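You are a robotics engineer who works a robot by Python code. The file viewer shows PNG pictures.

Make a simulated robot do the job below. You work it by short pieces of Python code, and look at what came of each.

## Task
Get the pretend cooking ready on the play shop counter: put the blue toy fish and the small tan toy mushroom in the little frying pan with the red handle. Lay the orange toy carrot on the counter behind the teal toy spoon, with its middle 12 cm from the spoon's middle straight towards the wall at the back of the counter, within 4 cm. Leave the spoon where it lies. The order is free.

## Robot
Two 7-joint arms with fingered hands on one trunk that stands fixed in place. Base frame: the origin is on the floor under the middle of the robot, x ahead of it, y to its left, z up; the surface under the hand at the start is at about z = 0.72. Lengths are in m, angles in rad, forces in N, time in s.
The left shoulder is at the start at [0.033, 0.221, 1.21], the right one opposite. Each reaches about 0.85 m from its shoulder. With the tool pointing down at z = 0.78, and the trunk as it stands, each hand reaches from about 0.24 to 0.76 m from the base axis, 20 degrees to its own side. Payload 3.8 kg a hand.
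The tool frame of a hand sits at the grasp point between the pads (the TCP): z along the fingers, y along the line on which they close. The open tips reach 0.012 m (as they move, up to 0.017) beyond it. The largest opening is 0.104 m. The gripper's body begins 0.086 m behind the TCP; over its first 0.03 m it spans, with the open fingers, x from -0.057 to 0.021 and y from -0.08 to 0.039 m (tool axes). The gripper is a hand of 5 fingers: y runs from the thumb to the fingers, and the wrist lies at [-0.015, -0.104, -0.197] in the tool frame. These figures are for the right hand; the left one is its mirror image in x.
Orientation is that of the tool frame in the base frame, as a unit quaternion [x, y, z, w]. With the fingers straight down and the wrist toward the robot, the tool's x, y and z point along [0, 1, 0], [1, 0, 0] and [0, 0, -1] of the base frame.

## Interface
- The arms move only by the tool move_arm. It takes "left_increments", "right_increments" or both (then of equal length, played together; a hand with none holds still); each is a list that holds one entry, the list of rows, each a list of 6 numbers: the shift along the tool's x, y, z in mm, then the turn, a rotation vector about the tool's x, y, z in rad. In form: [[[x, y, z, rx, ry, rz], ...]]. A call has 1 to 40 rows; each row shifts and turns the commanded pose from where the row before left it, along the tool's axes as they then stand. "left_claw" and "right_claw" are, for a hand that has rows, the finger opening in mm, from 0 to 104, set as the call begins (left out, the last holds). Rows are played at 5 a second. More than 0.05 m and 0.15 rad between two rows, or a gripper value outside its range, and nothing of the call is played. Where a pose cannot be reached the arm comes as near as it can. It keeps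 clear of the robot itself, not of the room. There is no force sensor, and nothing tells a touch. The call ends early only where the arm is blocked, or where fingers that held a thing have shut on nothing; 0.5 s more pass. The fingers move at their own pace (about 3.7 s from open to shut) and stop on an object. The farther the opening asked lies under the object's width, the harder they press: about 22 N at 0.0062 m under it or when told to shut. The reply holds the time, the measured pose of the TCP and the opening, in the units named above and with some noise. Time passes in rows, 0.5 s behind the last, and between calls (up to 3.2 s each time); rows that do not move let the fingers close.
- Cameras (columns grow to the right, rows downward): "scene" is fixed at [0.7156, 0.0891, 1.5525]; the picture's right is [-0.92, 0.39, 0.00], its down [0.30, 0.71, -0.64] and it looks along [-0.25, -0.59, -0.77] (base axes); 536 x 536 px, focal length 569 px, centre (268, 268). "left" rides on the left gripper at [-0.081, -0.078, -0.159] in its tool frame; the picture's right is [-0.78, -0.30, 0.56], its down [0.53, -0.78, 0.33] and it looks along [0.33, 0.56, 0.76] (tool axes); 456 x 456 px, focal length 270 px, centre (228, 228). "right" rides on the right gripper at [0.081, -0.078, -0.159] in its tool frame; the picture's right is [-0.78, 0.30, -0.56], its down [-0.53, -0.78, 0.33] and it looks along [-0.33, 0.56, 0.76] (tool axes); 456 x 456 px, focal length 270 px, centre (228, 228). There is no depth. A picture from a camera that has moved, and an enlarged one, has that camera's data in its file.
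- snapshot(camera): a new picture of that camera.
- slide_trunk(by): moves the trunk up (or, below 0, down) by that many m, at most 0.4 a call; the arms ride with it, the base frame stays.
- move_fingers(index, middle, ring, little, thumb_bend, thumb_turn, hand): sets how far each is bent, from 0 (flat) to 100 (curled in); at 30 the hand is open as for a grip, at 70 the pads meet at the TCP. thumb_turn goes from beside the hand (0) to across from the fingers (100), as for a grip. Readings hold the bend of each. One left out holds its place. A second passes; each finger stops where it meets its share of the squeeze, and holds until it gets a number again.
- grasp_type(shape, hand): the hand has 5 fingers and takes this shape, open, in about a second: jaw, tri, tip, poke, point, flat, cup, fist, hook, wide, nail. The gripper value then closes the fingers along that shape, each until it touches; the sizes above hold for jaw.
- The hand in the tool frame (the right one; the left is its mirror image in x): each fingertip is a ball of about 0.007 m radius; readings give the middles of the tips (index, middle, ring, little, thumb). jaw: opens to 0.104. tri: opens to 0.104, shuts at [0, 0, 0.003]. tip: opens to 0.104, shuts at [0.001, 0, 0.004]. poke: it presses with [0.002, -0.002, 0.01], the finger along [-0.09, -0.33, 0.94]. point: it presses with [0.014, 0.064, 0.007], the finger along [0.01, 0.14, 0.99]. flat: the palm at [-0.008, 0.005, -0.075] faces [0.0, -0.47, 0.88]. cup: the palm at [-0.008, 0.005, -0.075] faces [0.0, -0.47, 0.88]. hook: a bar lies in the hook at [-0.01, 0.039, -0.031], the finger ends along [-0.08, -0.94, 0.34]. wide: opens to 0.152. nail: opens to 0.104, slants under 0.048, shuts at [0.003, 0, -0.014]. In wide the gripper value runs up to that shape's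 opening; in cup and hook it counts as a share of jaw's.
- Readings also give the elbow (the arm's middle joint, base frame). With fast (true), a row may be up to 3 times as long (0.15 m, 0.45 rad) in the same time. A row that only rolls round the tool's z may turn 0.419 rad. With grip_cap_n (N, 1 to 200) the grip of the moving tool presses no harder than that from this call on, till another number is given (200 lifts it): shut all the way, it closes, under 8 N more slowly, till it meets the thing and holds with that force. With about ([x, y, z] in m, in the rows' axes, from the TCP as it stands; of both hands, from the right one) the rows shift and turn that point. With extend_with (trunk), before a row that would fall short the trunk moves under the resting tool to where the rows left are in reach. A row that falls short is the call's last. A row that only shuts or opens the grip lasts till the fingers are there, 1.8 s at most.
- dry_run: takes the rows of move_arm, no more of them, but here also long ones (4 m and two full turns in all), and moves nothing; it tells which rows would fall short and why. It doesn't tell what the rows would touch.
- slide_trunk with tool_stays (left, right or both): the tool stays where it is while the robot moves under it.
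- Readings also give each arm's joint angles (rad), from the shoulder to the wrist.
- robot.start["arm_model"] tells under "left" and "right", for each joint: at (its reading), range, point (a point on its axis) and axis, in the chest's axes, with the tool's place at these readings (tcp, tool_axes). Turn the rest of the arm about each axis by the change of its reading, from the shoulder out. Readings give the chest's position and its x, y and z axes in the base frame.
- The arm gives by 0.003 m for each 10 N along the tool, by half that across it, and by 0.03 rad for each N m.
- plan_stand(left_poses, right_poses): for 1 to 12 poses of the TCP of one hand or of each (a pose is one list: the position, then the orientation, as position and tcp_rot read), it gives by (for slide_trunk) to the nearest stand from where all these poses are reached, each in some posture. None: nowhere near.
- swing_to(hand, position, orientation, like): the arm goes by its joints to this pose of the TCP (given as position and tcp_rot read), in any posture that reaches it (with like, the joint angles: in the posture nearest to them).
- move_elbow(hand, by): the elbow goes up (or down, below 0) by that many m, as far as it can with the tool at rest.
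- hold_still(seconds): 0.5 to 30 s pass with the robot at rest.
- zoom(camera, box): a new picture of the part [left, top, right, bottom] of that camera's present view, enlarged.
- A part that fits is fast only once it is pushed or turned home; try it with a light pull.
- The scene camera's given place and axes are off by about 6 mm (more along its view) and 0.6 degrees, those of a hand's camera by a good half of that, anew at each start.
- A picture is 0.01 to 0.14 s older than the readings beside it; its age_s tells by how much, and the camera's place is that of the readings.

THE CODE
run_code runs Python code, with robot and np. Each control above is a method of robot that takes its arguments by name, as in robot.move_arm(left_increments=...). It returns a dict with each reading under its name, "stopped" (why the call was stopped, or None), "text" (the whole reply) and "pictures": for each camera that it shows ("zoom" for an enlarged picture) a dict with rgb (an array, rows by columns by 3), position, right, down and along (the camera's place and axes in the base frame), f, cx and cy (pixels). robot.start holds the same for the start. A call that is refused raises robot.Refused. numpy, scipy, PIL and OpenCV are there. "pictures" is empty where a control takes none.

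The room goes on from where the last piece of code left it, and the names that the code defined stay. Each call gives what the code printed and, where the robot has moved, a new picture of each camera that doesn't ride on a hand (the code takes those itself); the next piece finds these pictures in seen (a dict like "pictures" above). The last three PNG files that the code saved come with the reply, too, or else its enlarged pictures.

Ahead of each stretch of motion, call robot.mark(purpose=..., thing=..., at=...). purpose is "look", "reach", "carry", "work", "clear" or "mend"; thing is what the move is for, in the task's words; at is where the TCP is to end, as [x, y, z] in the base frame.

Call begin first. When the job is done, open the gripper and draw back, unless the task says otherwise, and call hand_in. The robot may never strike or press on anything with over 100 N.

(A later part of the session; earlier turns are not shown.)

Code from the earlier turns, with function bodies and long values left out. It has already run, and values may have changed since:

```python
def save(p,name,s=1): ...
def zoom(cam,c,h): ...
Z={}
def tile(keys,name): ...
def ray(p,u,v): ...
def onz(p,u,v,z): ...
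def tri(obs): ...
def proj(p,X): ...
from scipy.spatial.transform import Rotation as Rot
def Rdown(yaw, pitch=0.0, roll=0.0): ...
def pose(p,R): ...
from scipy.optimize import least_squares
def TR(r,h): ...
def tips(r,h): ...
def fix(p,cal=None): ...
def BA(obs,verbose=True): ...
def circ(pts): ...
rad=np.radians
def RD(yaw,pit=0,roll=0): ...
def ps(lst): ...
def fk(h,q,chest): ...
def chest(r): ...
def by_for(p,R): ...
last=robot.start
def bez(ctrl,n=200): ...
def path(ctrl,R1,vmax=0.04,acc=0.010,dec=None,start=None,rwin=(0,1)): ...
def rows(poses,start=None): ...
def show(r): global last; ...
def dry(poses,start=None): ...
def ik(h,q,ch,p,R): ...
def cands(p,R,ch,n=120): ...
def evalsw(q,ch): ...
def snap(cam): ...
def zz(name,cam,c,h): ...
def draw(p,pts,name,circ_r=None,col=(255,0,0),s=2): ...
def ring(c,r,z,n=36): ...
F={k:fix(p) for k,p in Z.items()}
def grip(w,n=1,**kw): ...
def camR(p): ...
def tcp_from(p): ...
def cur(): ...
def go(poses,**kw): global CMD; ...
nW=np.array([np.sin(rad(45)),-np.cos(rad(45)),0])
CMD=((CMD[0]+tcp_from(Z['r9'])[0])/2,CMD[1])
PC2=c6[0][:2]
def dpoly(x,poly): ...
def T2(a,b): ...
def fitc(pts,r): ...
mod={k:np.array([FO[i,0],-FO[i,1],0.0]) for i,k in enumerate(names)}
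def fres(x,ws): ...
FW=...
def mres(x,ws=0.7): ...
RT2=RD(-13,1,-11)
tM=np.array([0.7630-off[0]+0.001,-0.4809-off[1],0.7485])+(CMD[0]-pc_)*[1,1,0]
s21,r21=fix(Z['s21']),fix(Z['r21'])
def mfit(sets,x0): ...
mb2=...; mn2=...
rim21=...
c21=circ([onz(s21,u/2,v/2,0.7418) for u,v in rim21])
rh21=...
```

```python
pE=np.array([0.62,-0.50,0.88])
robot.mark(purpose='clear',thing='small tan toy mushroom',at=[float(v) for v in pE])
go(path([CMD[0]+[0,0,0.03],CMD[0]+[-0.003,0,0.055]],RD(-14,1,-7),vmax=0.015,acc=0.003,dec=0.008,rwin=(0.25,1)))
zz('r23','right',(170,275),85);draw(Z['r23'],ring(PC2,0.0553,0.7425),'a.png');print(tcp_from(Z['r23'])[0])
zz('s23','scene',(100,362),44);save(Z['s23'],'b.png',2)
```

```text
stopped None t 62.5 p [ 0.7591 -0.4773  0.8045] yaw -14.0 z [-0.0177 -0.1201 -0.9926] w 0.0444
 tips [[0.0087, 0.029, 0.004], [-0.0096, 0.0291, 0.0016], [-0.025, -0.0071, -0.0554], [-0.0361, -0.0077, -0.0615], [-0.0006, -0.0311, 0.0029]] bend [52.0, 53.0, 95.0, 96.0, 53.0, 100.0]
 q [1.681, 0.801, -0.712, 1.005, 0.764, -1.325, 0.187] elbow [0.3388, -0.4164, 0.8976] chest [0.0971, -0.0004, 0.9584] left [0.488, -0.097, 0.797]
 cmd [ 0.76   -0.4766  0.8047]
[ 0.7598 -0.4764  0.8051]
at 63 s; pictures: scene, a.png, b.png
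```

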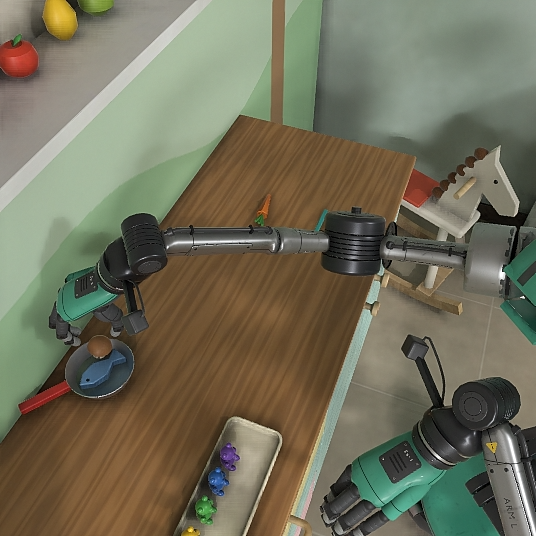

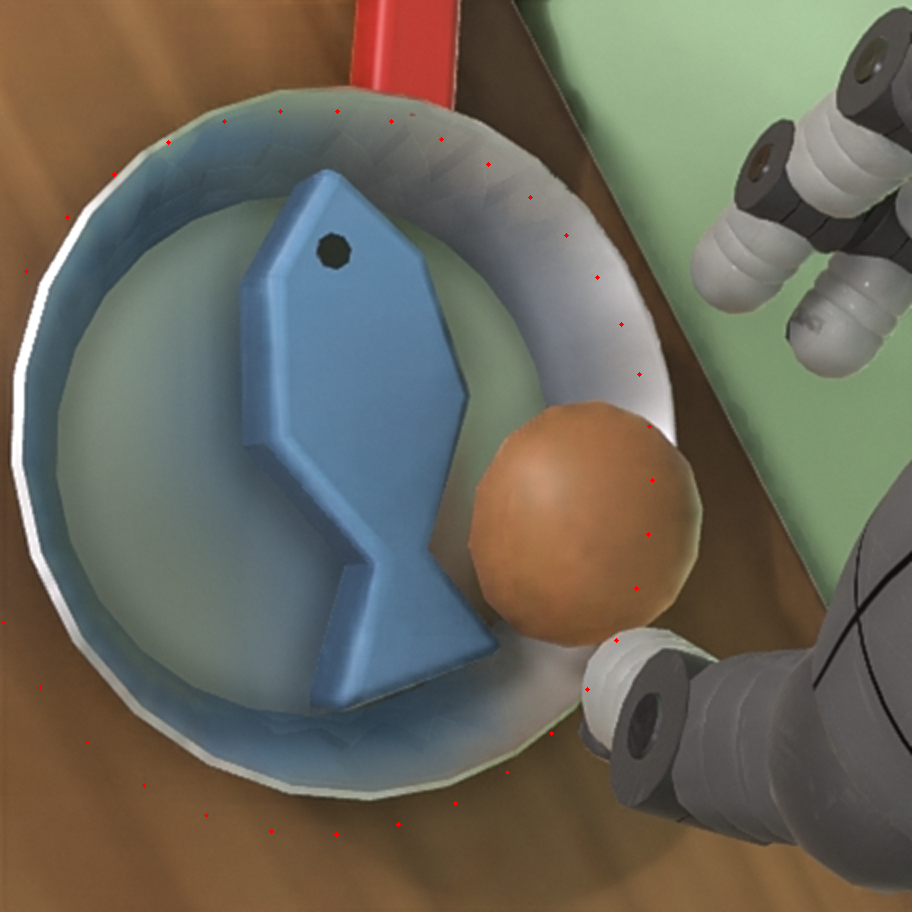

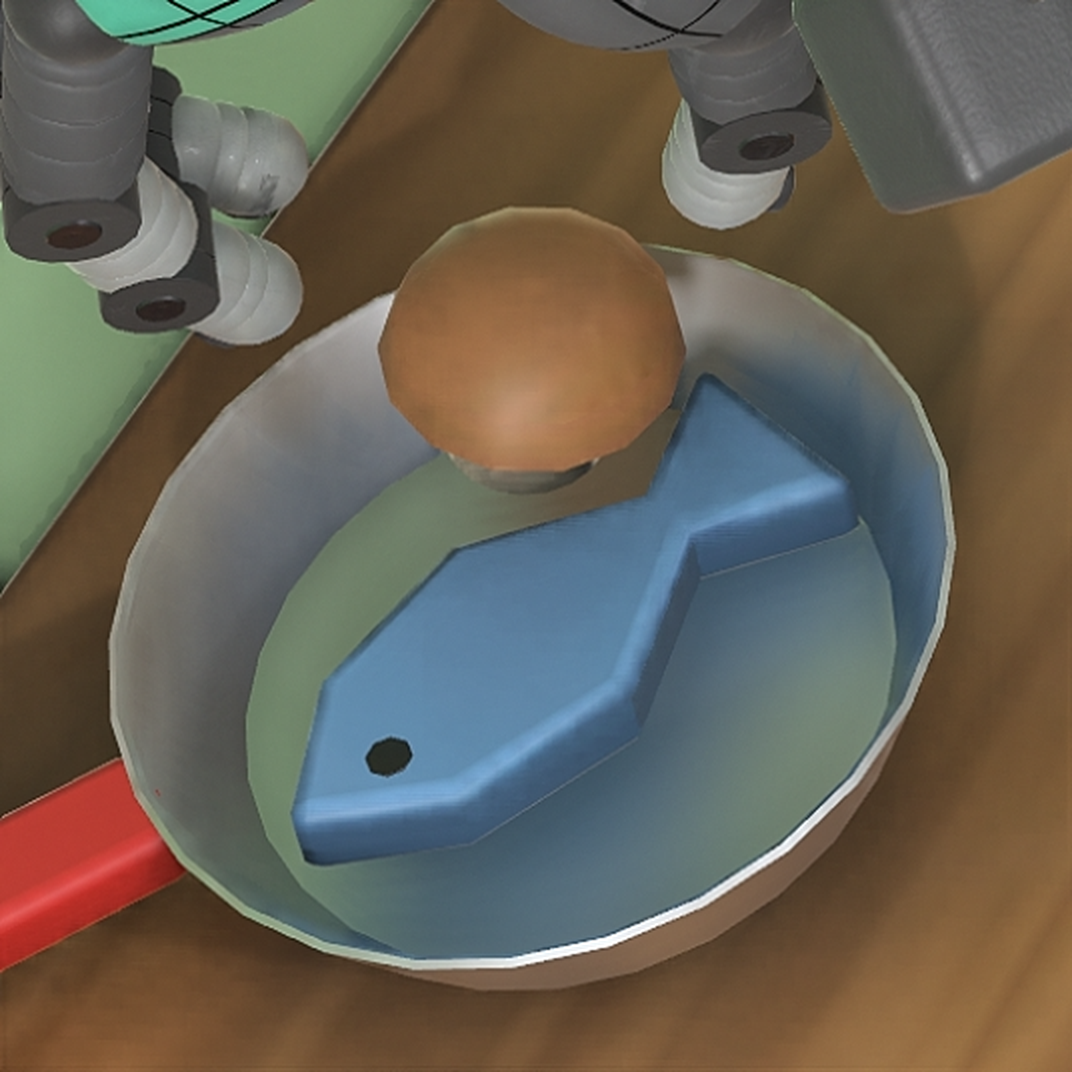

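```python
s23,r23=fix(Z['s23']),fix(Z['r23'])
rim23=[(108,665),(123,575),(163,485),(222,408),(298,342),(390,293),(650,243),(730,255),(808,288),(868,332),(918,395),(948,470),(956,545),(945,625),(910,705),(860,780),(790,852),(705,910),(610,948),(510,968),(412,970),(322,953),(243,915),(180,860),(135,795),(112,725)]
c23=circ([onz(s23,u/2,v/2,0.7425) for u,v in rim23]);print(c23)
rh23=[(675,420),(665,345),(630,265),(585,205),(530,152),(457,109),(352,88),(285,90),(215,112),(148,150),(85,205),(38,283),(14,375),(11,470),(28,560),(72,645),(130,713),(207,765),(288,793),(372,801),(455,785),(520,753),(580,705)]
print(circ([onz(r23,u/2,v/2,0.7425) for u,v in rh23]))
mb3,mn3=mfit([(s23,[(447,455),(465,477),(495,491),(530,494),(570,484),(598,461)],0,0.0109,0.7),
 (s23,[(378,345),(390,402),(430,446),(495,471),(560,471),(625,447),(668,405),(686,352)],0.0188,0.0199,0.7),(r23,[(548,406),(505,437),(479,480),(468,537),(480,592),(515,632),(570,647)],0.0188,0.0199,1)],[0.763,-0.483,0.73,0,0])
print(np.linalg.norm(mb3[:2]-c23[0][:2]),np.linalg.norm((mb3+0.0188*mn3)[:2]-c23[0][:2]))
print('eye',tri([(s23,389/2,757/2),(r23,334/2,250/2)]))
print('hand-cam size: cap width px',(647-401)/2,'-> depth',0.0398*r23['f']/((647-401)/2), 'model depth',(mb3+0.0188*mn3-r23['position'])@r23['along'])
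```

```text
(array([ 0.7696, -0.4539,  0.0552]), np.float64(0.00043249101234130866))
(array([ 0.7709, -0.4561,  0.0562]), np.float64(0.0006775046462141332))
base [ 0.7668 -0.4908  0.7274] n [-0.2272  0.0261  0.9735] tilt 13.223128837161418 cap [ 0.7625 -0.4903  0.7457] 0.5321504656446118 [0.0003 0.0007 0.0009 0.0155 0.0129]
0.03700260806486319 0.03708302442660517
eye (array([ 0.7932, -0.4379,  0.7427]), array([0.0012, 0.0012]))
hand-cam size: cap width px 123.0 -> depth 0.2343346341463415 model depth 0.2429259384980311
at 63 s; pictures: none, as the robot has not moved
```

```python
r22=fix(Z['r22'])
rh22=[(600,160),(555,105),(488,55),(395,21),(310,14),(225,29),(150,72),(85,138),(35,222),(7,322),(1,440),(16,560),(57,675),(125,765),(215,835),(310,878),(405,888),(490,872)]
fl22=[(290,150),(220,150),(150,180),(85,237),(42,320),(24,420),(30,520),(75,630),(145,715),(230,762),(310,775),(555,435),(540,360),(510,290)]
fl23=[(280,196),(210,207),(140,247),(85,320),(60,400),(60,490),(95,580),(160,660),(240,703),(305,711),(420,228),(480,275),(525,345),(543,400)]
of22=dict(eye=(362,213),nose=(355,116),hL=(456,224),bL=(498,397),wL=(457,579),tB=(364,768),bRb=(245,444),wRb=(353,595),hRb=(241,252),tBb=(313,761))
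of23=dict(eye=(334,250),nose=(329,171),hL=(421,256),bL=(468,396),wL=(430,549),tA=(499,649),tB=(337,704),bRb=(243,443),wRb=(343,565),hRb=(241,285),tBb=(310,702))
os23=dict(eye=(389,757),nose=(294,812),hL=(322,683),bL=(454,549),wL=(647,495),tA=(705,373),tB=(847,481),bRb=(641,738),wRb=(702,578),hRb=(473,843),tBb=(858,526))
cap22=[(615,412),(560,446),(527,500),(513,567),(524,632),(562,677),(625,698)];cap23=[(548,406),(505,437),(479,480),(468,537),(480,592),(515,632),(570,647)]
st22=[(545,464),(520,478),(503,505),(495,540),(499,573),(513,598)]
scap=[(378,345),(390,402),(430,446),(495,471),(560,471),(625,447),(668,405),(686,352)];sst=[(447,455),(465,477),(495,491),(530,494),(570,484),(598,461)]
def cres(cam,pts,c,n,r_):
    out=[]
    for u,v in pts:
        o,d_=ray(cam,u/2,v/2);X=o+d_*((c-o)@n)/(d_@n);out.append((np.linalg.norm(X-c)-r_)*1000)
    return out
up=np.array([0,0,1.])
def allres(x):
    a=dict(r22);a['position']=r22['position']+x[0:3];b=dict(r23);b['position']=r23['position']+x[3:6]
    pc=np.r_[x[6:8],0.7425];fc=np.r_[x[6:8],x[8]];fr=x[9];R=Rot.from_euler('ZYX',x[13:16]).as_matrix()
    m=x[16:19];n=np.array([x[19],x[20],1.]);n/=np.linalg.norm(n);r=list(x[:6]*1000*0.15)
    for cam,pts in ((a,rh22),(b,rh23),(s23,rim23)): r+=cres(cam,pts,pc,up,0.0553)
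    for cam,pts in ((a,fl22),(b,fl23)): r+=cres(cam,pts,fc,up,fr)
    for cam,o in ((a,of22),(b,of23),(s23,os23)):
        for k,uv in o.items():
            X=x[10:13]+R@mod[k];r+=list(0.6*(proj(cam,X)-np.array(uv)/2)/cam['f']*np.linalg.norm(X-cam['position'])*1000)
    for cam,pts in ((a,cap22),(b,cap23),(s23,scap)): r+=cres(cam,pts,m+0.0188*n,n,0.0202)
    for cam,pts in ((a,st22),(s23,sst)): r+=cres(cam,pts,m,n,0.0109)
    return np.array(r)
s=least_squares(allres,[0]*6+[0.77,-0.454,0.721,0.043,0.771,-0.454,0.736,0.5,0,0,0.766,-0.49,0.727,-0.2,0],x_scale='jac');x=s.x
print('cams',x[:6],'pan',x[6:10],'fish',x[10:16],'mush',x[16:],'res',np.abs(s.fun).max(),s.fun.std())
R=Rot.from_euler('ZYX',x[13:16]).as_matrix();print({k:x[10:13]+R@mod[k] for k in ('nose','tA','tB','wL','bL')})
n=np.array([x[19],x[20],1.]);n/=np.linalg.norm(n);print('radial',np.linalg.norm(x[16:18]-x[6:8]),'cap',x[16:19]+0.0188*n,np.linalg.norm((x[16:19]+0.0188*n)[:2]-x[6:8]),'tilt',np.degrees(np.arccos(n[2])))
L2=snap('left');print(proj(fix(L2),[0.77,-0.47,0.74]))
```

```text
cams [-0.0009 -0.0002 -0.0008 -0.0007  0.0007 -0.0028] pan [ 0.7695 -0.4538  0.7197  0.0432] fish [ 0.7705 -0.4532  0.7371  0.4816 -0.0709  0.0484] mush [ 0.7661 -0.4885  0.7299 -0.2604  0.0375] res 1.0235660839713474 0.3356994829773385
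{'nose': array([ 0.8064, -0.4345,  0.74  ]), 'tA': array([ 0.7419, -0.4853,  0.7335]), 'tB': array([ 0.7268, -0.4591,  0.7349]), 'wL': array([ 0.7541, -0.4679,  0.7353]), 'bL': array([ 0.7794, -0.469 ,  0.7362])}
radial 0.03483288249224009 cap [ 0.7614 -0.4878  0.7481] 0.034947609695457495 tilt 14.739120724016331
[ 473.0493 -150.7666]
at 63 s; pictures: none, as the robot has not moved
```

```python
pE=np.array([0.63,-0.385,0.85])
robot.mark(purpose='clear',thing='little frying pan with the red handle',at=[float(v) for v in pE])
d=path([CMD[0]+[-0.02,0.012,0.03],pE],RD(-16),vmax=0.03,acc=0.008,dec=0.005)
t=robot.dry_run(right_increments=[rows(d)])['text'];print(len(d),t)
if 'fall short' not in t: go(d,right_claw=104)
zz('s24','scene',(100,362),44);save(Z['s24'],'a.png',2)
zz('s25','scene',(290,218),44);save(Z['s25'],'b.png',2)
R25=snap('right');save(R25,'c.png',2)
```

```text
11 every row is in reach
right fingertips at the last pose, as now bent (base frame): [[0.66, -0.385, 0.846], [0.655, -0.403, 0.847], [0.616, -0.408, 0.905], [0.612, -0.418, 0.912], [0.6, -0.377, 0.847]]
stopped None t 65.2 p [ 0.6292 -0.3853  0.8495] yaw -15.9 z [-0.0016 -0.0012 -1.    ] w 0.0979
 tips [[0.0091, 0.054, 0.0039], [-0.0082, 0.0593, 0.0039], [-0.025, -0.0071, -0.0554], [-0.0361, -0.0077, -0.0615], [0.0, -0.0596, 0.0014]] bend [33.0, 30.0, 95.0, 96.0, 33.0, 97.0]
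 q [1.44, 1.173, -0.586, 1.803, 1.023, -1.573, 0.665] elbow [0.2472, -0.4831, 0.8954] chest [0.0968, -0.0004, 0.959] left [0.4881, -0.0971, 0.797]
 cmd [ 0.63  -0.385  0.85 ]
at 66 s; pictures: scene, a.png, b.png, c.png
```

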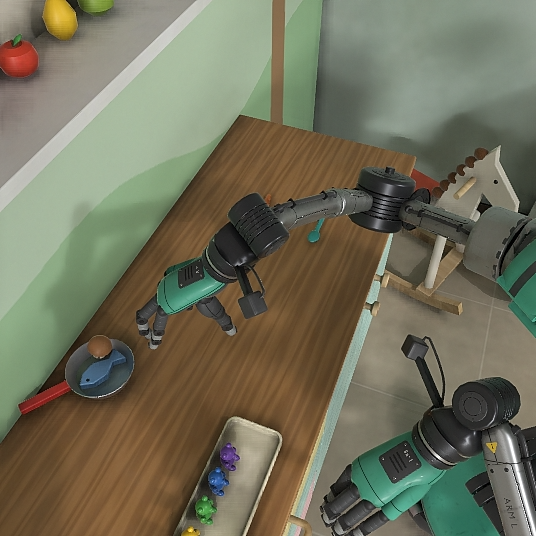

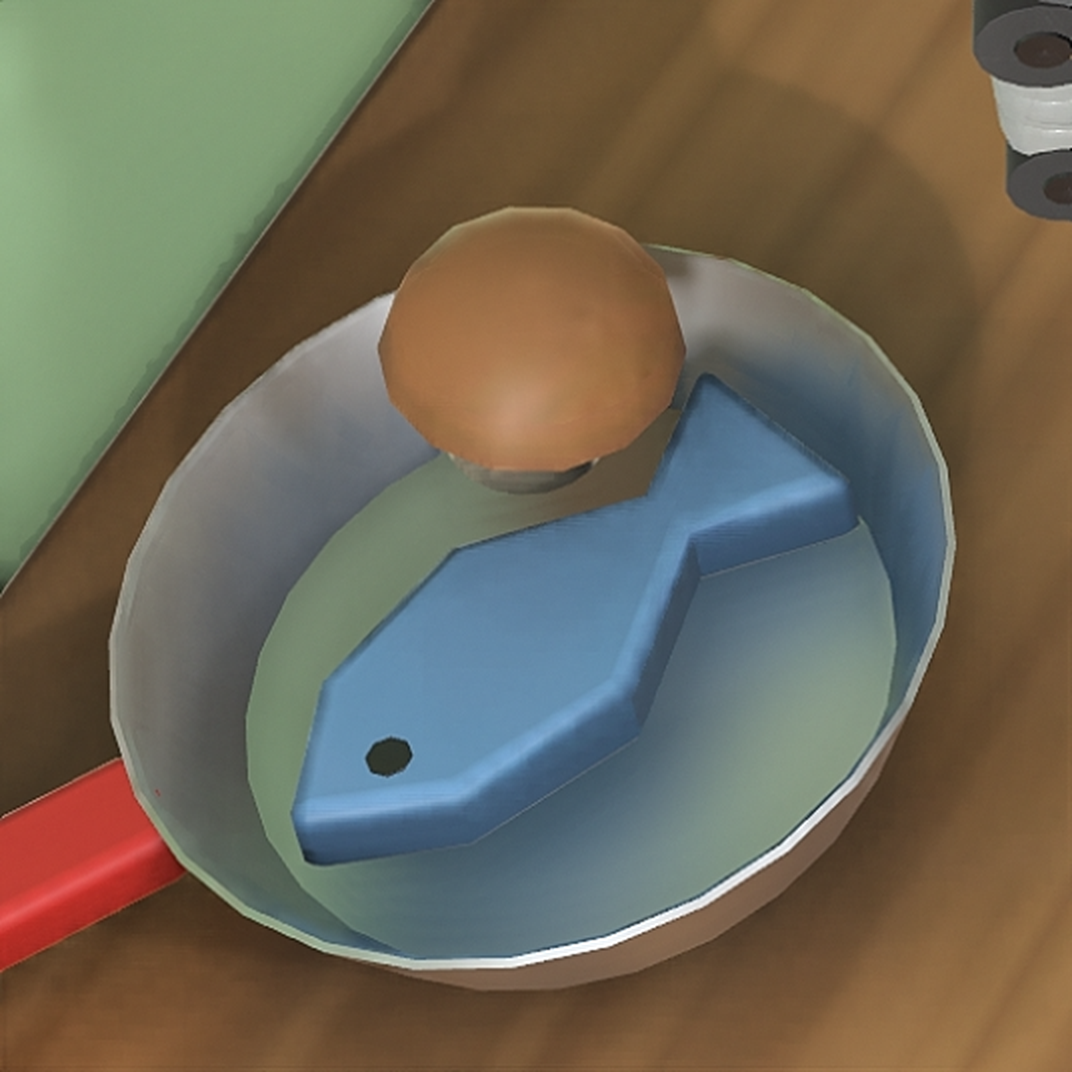

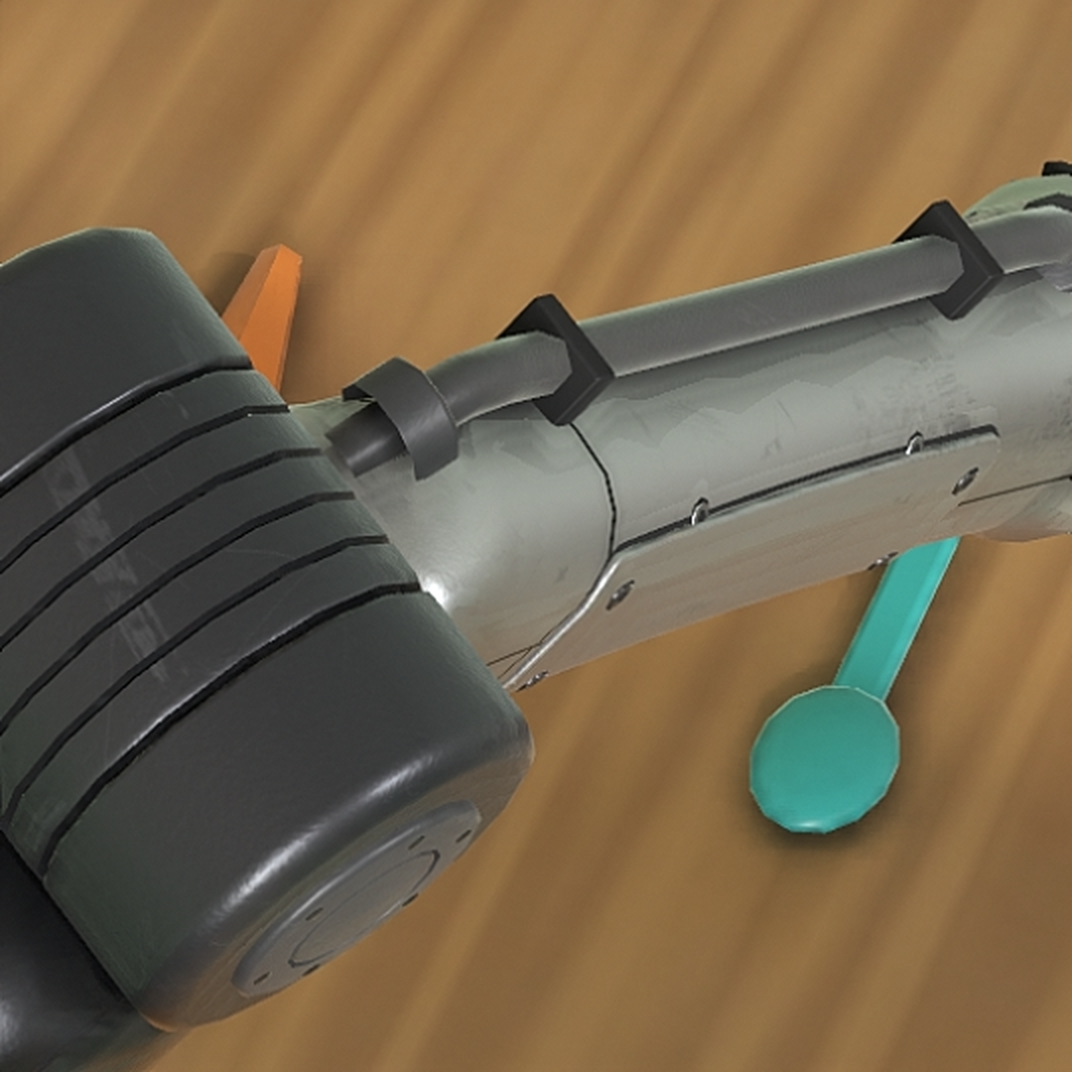

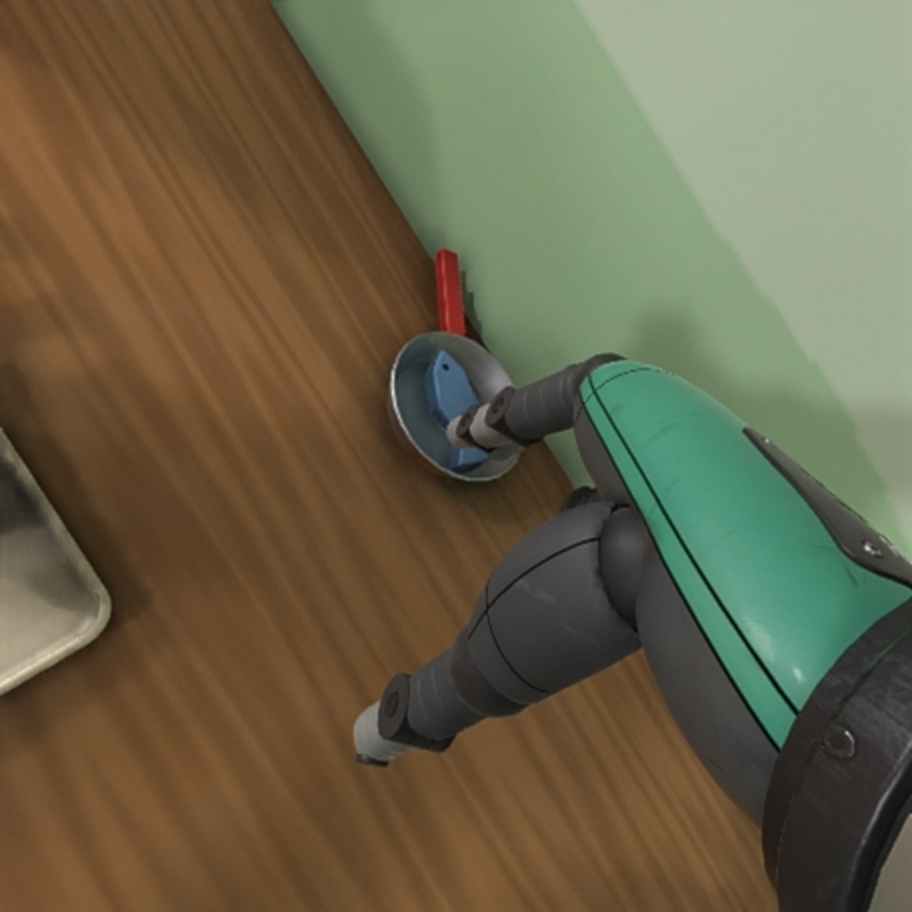

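```python
s17=fix(Z['s17']);s13=fix(Z['s13']);s25=fix(Z['s25'])
tip_=onz(s17,282/2,262/2,0.7225);base_=onz(s17,193/2,500/2,0.7295);leaf_=onz(s17,160/2,597/2,0.732)
sm=(onz(s13,923/2,587/2,0.7235)+onz(s13,765/2,932/2,0.7235))/2;tW=np.array([np.cos(rad(45)),np.sin(rad(45)),0])
for nm,m in (('with leaves',(tip_+leaf_)/2),('body',(tip_+base_)/2)): print(nm,'towards wall',round((m-sm)@nW,4),'sideways',round((m-sm)@tW,4))
print('spoon bowl shift',onz(s25,825/2,759/2,0.726)-onz(F['s_spoon'],775-536,873-536,0.726))
print('pan shift',np.linalg.norm(c23[0][:2]-[0.7633,-0.449]))
```

```text
with leaves towards wall 0.1194 sideways 0.0006
body towards wall 0.1217 sideways -0.0122
spoon bowl shift [-0.0001  0.0001 -0.    ]
pan shift 0.00794555287924247
at 66 s; pictures: none, as the robot has not moved
```

Request:
hand_in()

```text
Handed in.
```

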